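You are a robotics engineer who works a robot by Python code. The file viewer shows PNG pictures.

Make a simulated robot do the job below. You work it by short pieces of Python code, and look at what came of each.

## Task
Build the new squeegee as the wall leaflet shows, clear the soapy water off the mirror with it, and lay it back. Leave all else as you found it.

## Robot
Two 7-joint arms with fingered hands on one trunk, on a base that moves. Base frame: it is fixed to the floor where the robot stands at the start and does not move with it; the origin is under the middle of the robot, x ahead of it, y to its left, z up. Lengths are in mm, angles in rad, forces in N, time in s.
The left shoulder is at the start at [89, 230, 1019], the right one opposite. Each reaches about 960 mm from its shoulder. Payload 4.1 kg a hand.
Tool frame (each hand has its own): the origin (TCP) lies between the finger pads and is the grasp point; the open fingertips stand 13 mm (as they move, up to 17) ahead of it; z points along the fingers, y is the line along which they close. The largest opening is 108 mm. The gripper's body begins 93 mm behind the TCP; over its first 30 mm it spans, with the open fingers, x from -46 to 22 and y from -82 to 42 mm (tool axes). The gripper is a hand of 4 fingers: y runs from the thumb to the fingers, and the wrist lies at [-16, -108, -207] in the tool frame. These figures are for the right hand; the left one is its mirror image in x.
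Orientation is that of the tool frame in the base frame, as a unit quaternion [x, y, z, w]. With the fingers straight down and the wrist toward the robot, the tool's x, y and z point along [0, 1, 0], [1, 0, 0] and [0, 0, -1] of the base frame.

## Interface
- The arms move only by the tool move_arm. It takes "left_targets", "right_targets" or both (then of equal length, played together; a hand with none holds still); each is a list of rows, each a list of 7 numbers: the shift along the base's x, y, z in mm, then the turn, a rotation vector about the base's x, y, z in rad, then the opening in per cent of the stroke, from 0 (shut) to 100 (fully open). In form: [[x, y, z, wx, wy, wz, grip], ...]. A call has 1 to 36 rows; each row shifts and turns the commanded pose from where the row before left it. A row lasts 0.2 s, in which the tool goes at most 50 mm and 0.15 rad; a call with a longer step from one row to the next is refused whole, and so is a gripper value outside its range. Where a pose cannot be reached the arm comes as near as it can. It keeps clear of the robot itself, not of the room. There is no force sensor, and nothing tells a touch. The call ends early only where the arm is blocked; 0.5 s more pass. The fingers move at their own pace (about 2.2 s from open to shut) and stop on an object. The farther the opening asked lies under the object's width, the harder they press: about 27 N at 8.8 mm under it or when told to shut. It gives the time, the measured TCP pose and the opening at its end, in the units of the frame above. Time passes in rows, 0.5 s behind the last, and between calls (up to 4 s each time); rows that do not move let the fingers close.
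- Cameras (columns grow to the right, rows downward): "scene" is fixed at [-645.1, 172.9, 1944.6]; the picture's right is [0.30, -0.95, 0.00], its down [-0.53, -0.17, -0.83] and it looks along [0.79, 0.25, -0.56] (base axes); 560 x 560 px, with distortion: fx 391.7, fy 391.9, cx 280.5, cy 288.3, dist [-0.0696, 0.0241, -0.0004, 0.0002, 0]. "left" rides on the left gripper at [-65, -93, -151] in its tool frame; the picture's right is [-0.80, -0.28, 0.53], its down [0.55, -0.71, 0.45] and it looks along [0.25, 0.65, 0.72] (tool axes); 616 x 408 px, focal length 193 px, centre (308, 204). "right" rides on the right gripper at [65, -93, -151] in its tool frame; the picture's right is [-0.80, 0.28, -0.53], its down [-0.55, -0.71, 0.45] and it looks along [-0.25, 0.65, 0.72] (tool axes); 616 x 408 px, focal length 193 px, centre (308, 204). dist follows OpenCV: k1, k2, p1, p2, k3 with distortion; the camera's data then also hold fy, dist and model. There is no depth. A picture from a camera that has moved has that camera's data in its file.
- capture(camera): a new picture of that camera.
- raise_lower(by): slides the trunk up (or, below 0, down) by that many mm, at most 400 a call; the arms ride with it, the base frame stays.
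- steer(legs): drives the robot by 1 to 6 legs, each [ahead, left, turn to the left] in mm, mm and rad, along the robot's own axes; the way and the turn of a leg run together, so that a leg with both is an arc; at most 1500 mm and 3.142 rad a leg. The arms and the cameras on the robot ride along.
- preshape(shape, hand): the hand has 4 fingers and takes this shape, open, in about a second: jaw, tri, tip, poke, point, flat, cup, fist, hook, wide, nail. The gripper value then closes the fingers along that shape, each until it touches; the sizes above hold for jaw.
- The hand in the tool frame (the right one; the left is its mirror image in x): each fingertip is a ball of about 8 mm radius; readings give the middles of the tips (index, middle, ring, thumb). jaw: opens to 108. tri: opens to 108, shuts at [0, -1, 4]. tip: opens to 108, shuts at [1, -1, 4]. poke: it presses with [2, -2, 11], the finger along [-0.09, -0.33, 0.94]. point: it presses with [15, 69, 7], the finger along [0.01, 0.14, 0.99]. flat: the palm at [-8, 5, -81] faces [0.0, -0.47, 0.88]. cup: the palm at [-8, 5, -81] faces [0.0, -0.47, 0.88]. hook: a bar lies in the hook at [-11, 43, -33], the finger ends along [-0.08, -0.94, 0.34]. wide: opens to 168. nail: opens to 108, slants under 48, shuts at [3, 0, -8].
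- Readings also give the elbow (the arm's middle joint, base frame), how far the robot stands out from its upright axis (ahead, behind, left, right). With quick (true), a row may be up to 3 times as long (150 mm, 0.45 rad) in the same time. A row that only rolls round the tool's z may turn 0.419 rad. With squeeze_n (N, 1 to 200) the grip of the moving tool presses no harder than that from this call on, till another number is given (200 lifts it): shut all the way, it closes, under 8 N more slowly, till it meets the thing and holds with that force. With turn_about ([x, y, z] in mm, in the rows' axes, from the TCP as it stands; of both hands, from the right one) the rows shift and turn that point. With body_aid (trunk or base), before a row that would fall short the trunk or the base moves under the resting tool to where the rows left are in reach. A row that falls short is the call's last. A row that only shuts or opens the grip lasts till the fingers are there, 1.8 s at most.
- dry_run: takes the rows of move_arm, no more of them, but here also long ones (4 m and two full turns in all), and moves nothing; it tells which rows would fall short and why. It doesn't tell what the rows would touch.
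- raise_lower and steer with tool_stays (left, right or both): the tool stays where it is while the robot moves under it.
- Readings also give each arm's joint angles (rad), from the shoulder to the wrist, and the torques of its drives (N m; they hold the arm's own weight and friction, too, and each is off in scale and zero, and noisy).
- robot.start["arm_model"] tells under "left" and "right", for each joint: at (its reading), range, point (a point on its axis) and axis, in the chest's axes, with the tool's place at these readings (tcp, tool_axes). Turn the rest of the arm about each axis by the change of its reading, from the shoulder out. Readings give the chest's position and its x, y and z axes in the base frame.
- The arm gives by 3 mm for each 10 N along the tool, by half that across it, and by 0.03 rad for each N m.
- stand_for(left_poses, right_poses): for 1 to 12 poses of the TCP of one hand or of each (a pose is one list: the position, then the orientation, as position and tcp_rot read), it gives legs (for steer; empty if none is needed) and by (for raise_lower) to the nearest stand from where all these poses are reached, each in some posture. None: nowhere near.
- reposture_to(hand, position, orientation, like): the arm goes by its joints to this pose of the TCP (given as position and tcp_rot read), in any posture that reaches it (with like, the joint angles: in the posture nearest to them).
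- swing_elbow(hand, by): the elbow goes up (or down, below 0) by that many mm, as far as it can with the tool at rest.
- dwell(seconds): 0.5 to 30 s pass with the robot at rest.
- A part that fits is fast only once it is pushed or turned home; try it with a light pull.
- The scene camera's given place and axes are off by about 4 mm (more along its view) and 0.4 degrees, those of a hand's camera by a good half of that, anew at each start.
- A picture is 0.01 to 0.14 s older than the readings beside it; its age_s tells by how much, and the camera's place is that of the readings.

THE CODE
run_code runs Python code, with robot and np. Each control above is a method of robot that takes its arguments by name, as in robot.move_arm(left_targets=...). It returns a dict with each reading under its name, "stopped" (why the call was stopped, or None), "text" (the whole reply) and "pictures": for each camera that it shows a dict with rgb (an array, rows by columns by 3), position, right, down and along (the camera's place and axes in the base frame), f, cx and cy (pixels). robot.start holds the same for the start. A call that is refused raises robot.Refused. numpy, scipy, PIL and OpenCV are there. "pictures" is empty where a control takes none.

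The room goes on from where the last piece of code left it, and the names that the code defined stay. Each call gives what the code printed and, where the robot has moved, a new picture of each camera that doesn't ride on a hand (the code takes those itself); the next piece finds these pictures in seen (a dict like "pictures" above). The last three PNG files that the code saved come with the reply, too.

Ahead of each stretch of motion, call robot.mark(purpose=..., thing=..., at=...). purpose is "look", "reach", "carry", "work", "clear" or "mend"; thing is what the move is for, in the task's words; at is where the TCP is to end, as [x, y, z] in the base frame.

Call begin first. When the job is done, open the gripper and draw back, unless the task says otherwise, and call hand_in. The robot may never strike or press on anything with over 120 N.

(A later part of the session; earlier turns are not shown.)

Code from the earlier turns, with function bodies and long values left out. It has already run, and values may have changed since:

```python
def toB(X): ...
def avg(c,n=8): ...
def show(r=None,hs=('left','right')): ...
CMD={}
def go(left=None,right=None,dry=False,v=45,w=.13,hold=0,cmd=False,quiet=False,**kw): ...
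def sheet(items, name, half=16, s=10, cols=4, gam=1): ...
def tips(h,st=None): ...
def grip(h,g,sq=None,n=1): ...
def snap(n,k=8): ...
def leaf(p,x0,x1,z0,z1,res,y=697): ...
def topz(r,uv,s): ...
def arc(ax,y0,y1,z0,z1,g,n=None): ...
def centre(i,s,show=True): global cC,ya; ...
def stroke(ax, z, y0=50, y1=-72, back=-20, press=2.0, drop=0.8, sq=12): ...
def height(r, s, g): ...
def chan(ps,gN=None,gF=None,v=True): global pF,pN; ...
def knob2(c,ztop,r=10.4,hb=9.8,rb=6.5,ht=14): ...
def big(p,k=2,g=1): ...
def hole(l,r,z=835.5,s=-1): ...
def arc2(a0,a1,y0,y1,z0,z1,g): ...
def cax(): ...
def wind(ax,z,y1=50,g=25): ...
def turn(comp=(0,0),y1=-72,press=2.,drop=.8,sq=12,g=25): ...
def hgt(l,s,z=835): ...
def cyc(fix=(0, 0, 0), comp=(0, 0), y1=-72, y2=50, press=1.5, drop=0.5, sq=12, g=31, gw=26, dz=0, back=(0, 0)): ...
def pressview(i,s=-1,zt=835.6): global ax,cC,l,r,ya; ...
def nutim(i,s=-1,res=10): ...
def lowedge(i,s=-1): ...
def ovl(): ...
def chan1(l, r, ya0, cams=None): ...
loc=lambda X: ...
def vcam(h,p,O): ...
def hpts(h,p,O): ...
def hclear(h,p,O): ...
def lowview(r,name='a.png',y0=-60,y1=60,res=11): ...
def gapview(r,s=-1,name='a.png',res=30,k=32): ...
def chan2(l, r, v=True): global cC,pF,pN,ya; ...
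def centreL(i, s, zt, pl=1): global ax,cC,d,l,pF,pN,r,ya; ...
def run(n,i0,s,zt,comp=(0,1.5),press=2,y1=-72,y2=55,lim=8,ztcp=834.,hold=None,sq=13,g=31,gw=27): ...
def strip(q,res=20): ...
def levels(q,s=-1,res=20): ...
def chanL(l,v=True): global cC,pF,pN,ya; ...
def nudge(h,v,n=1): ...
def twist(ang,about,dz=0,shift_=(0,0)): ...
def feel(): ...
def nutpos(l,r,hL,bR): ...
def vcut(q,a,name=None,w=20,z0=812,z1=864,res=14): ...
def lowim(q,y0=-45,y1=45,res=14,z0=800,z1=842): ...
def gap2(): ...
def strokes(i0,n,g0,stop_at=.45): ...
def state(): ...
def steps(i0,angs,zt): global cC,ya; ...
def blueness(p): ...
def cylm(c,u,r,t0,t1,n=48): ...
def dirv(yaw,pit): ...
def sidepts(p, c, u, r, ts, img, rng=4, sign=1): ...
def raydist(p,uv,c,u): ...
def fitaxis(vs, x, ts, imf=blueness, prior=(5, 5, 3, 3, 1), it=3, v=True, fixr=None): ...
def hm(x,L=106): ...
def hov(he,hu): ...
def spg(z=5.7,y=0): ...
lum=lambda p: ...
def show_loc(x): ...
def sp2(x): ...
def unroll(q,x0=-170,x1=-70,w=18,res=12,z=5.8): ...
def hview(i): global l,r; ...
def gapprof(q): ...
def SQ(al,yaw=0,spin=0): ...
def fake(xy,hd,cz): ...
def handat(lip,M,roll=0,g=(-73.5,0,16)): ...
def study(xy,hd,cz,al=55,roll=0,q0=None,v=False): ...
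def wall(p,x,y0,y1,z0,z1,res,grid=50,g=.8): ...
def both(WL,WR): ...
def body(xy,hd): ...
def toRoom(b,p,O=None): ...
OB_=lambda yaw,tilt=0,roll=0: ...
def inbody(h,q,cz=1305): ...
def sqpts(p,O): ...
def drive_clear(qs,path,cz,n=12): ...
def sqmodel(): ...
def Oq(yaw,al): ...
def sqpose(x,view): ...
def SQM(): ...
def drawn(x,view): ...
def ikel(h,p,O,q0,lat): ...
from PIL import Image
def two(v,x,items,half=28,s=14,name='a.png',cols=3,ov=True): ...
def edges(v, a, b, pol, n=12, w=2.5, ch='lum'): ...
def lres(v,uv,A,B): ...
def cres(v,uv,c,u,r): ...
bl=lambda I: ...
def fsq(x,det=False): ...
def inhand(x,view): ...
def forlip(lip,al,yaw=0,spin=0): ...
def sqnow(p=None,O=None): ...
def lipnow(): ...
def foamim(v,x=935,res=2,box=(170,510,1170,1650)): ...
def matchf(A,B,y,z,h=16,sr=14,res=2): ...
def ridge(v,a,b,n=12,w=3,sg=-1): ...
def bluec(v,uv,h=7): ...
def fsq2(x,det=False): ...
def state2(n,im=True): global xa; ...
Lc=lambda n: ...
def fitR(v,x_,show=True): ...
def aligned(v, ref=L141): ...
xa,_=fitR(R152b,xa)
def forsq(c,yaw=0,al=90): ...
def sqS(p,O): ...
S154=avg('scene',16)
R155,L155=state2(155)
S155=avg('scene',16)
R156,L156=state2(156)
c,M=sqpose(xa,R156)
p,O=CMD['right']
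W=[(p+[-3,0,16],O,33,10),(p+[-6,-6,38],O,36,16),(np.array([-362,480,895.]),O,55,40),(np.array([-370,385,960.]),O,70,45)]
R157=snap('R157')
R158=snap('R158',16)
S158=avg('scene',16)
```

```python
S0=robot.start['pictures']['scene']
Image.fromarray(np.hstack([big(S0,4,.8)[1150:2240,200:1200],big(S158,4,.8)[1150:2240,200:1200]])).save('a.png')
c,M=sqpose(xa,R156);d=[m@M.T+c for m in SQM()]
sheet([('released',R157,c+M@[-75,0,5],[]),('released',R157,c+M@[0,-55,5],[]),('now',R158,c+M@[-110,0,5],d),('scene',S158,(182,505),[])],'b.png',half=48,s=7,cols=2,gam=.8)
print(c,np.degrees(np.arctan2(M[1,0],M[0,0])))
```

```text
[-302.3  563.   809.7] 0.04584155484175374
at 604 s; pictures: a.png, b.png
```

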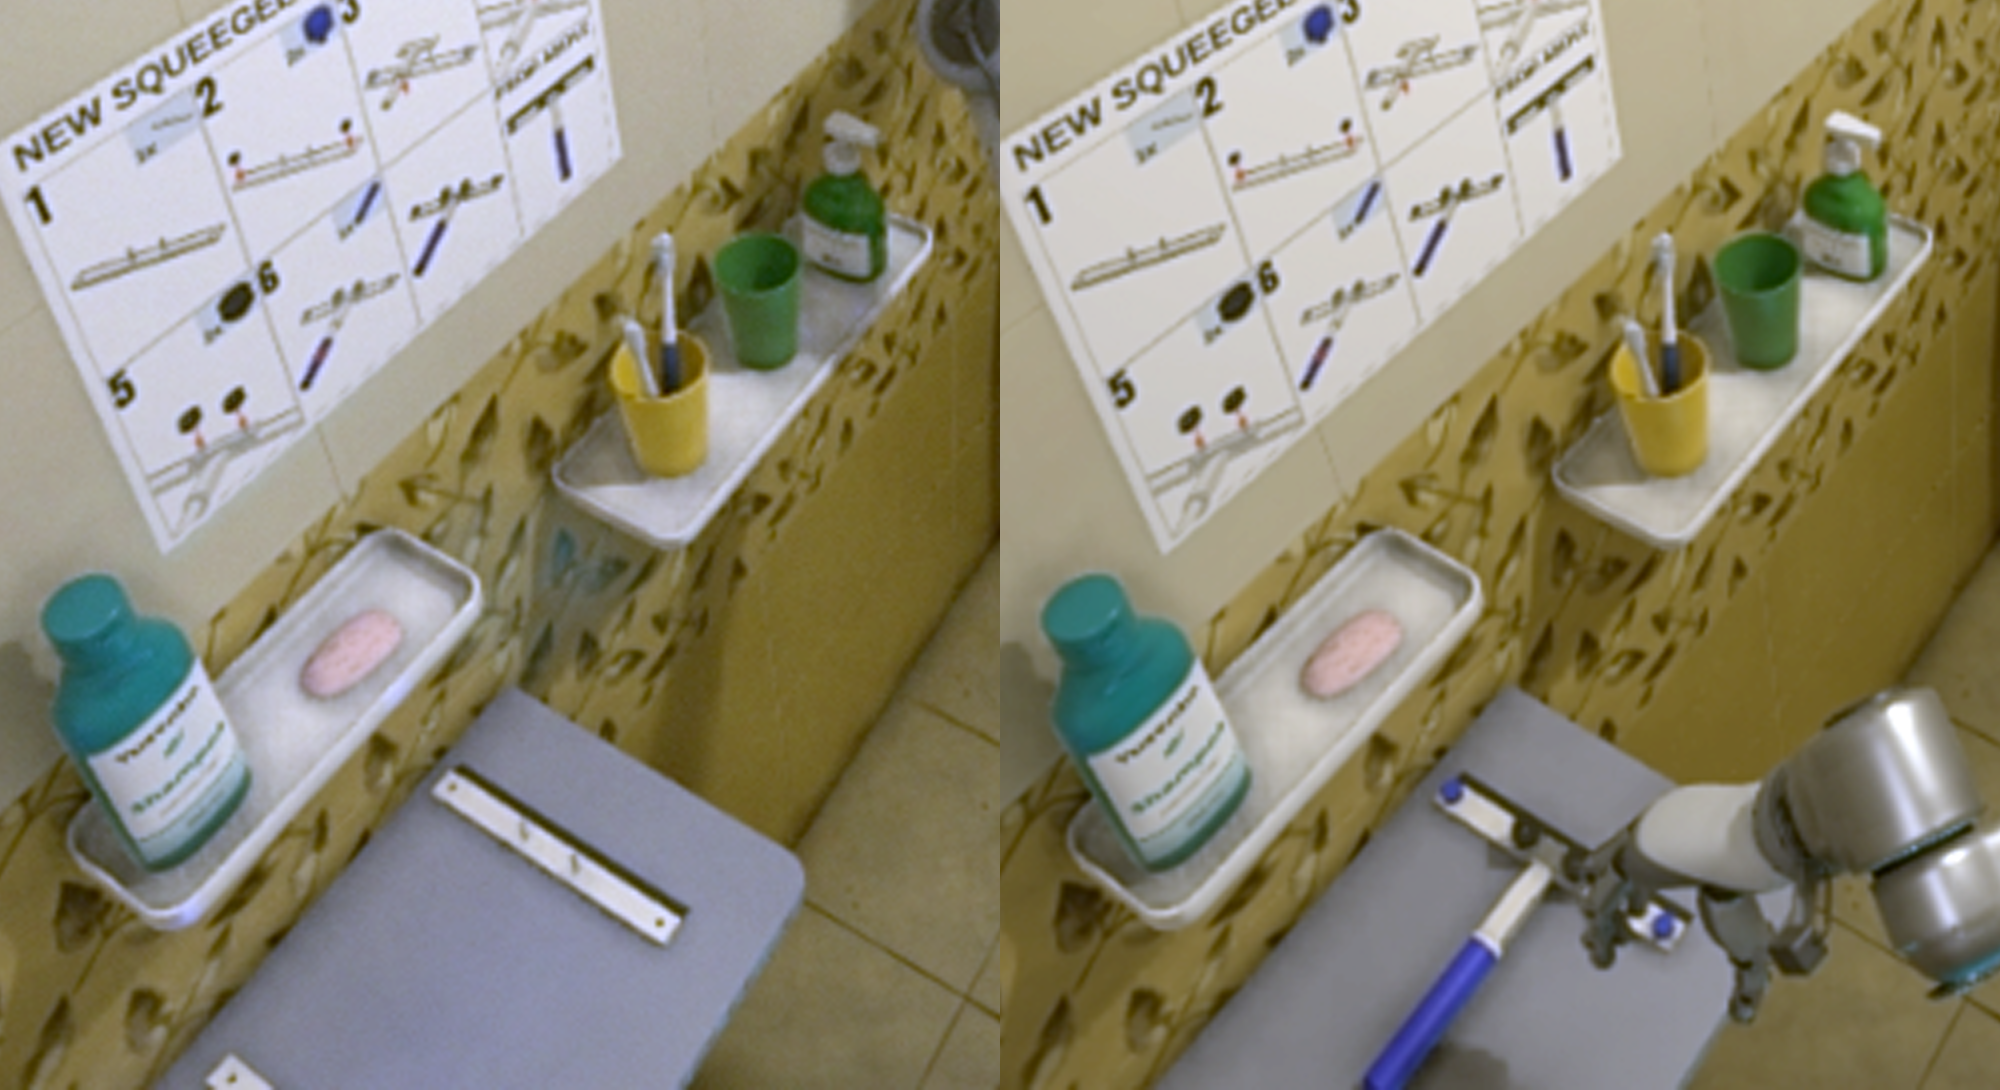

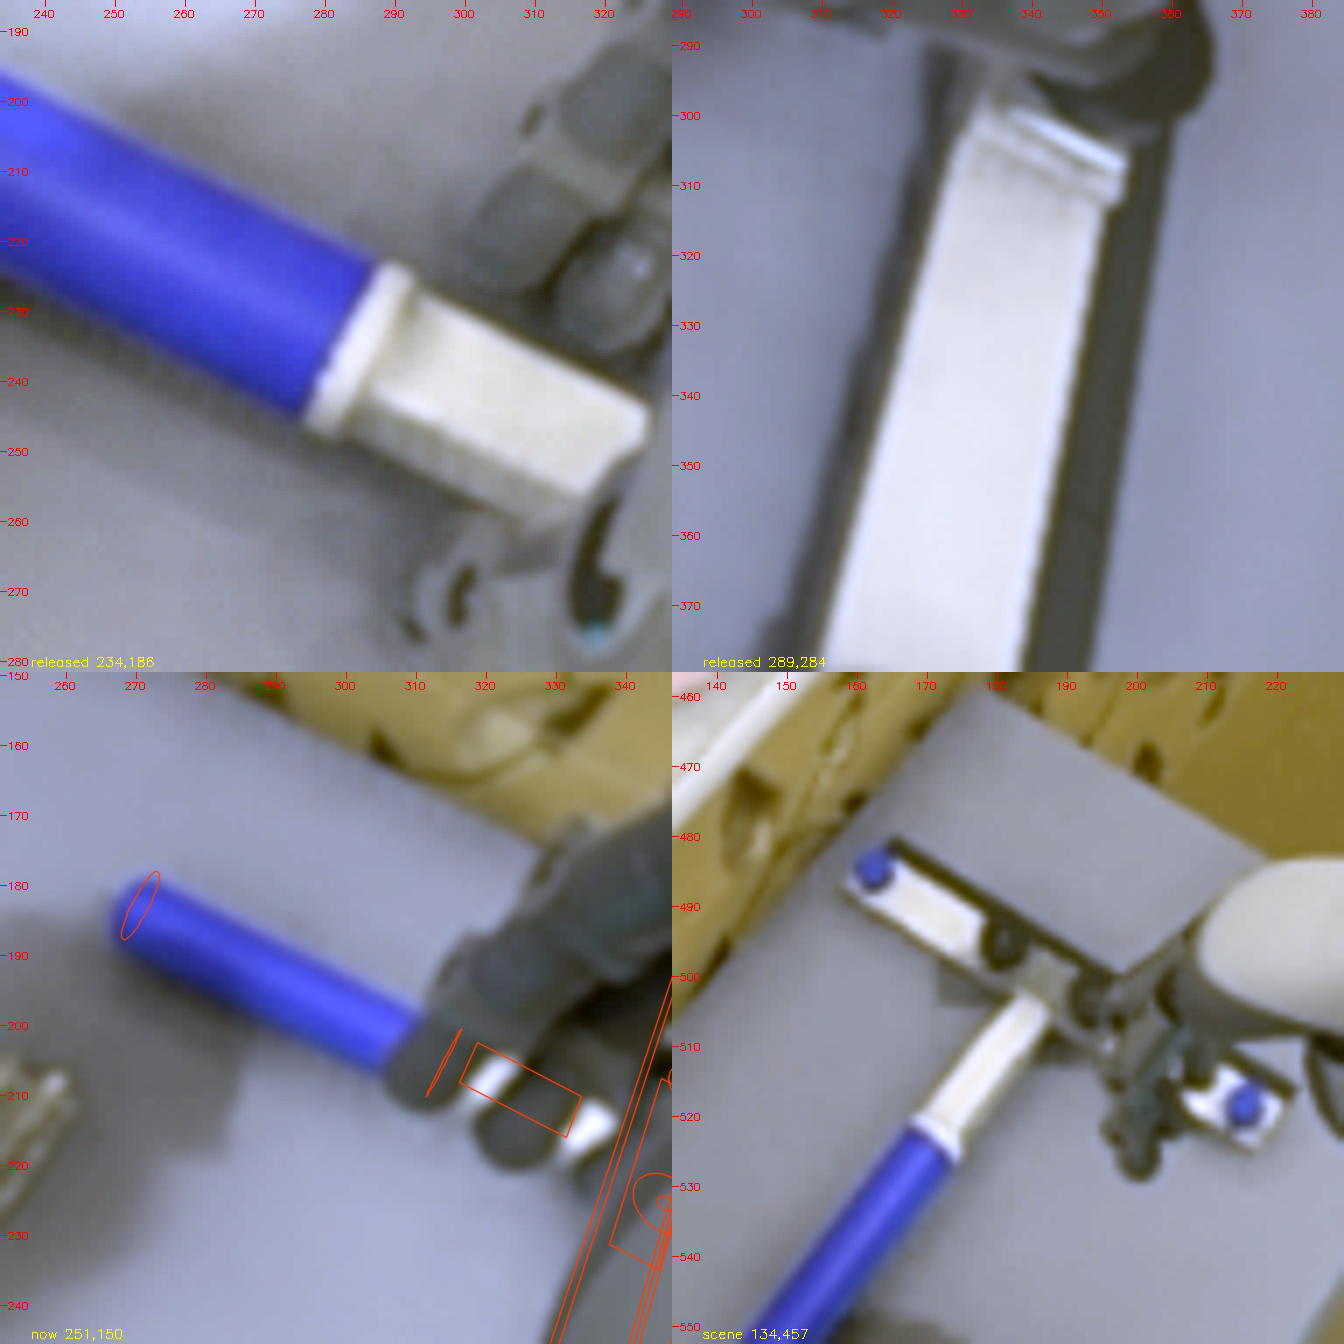

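Request:
hand_in()

```text
Handed in.
```

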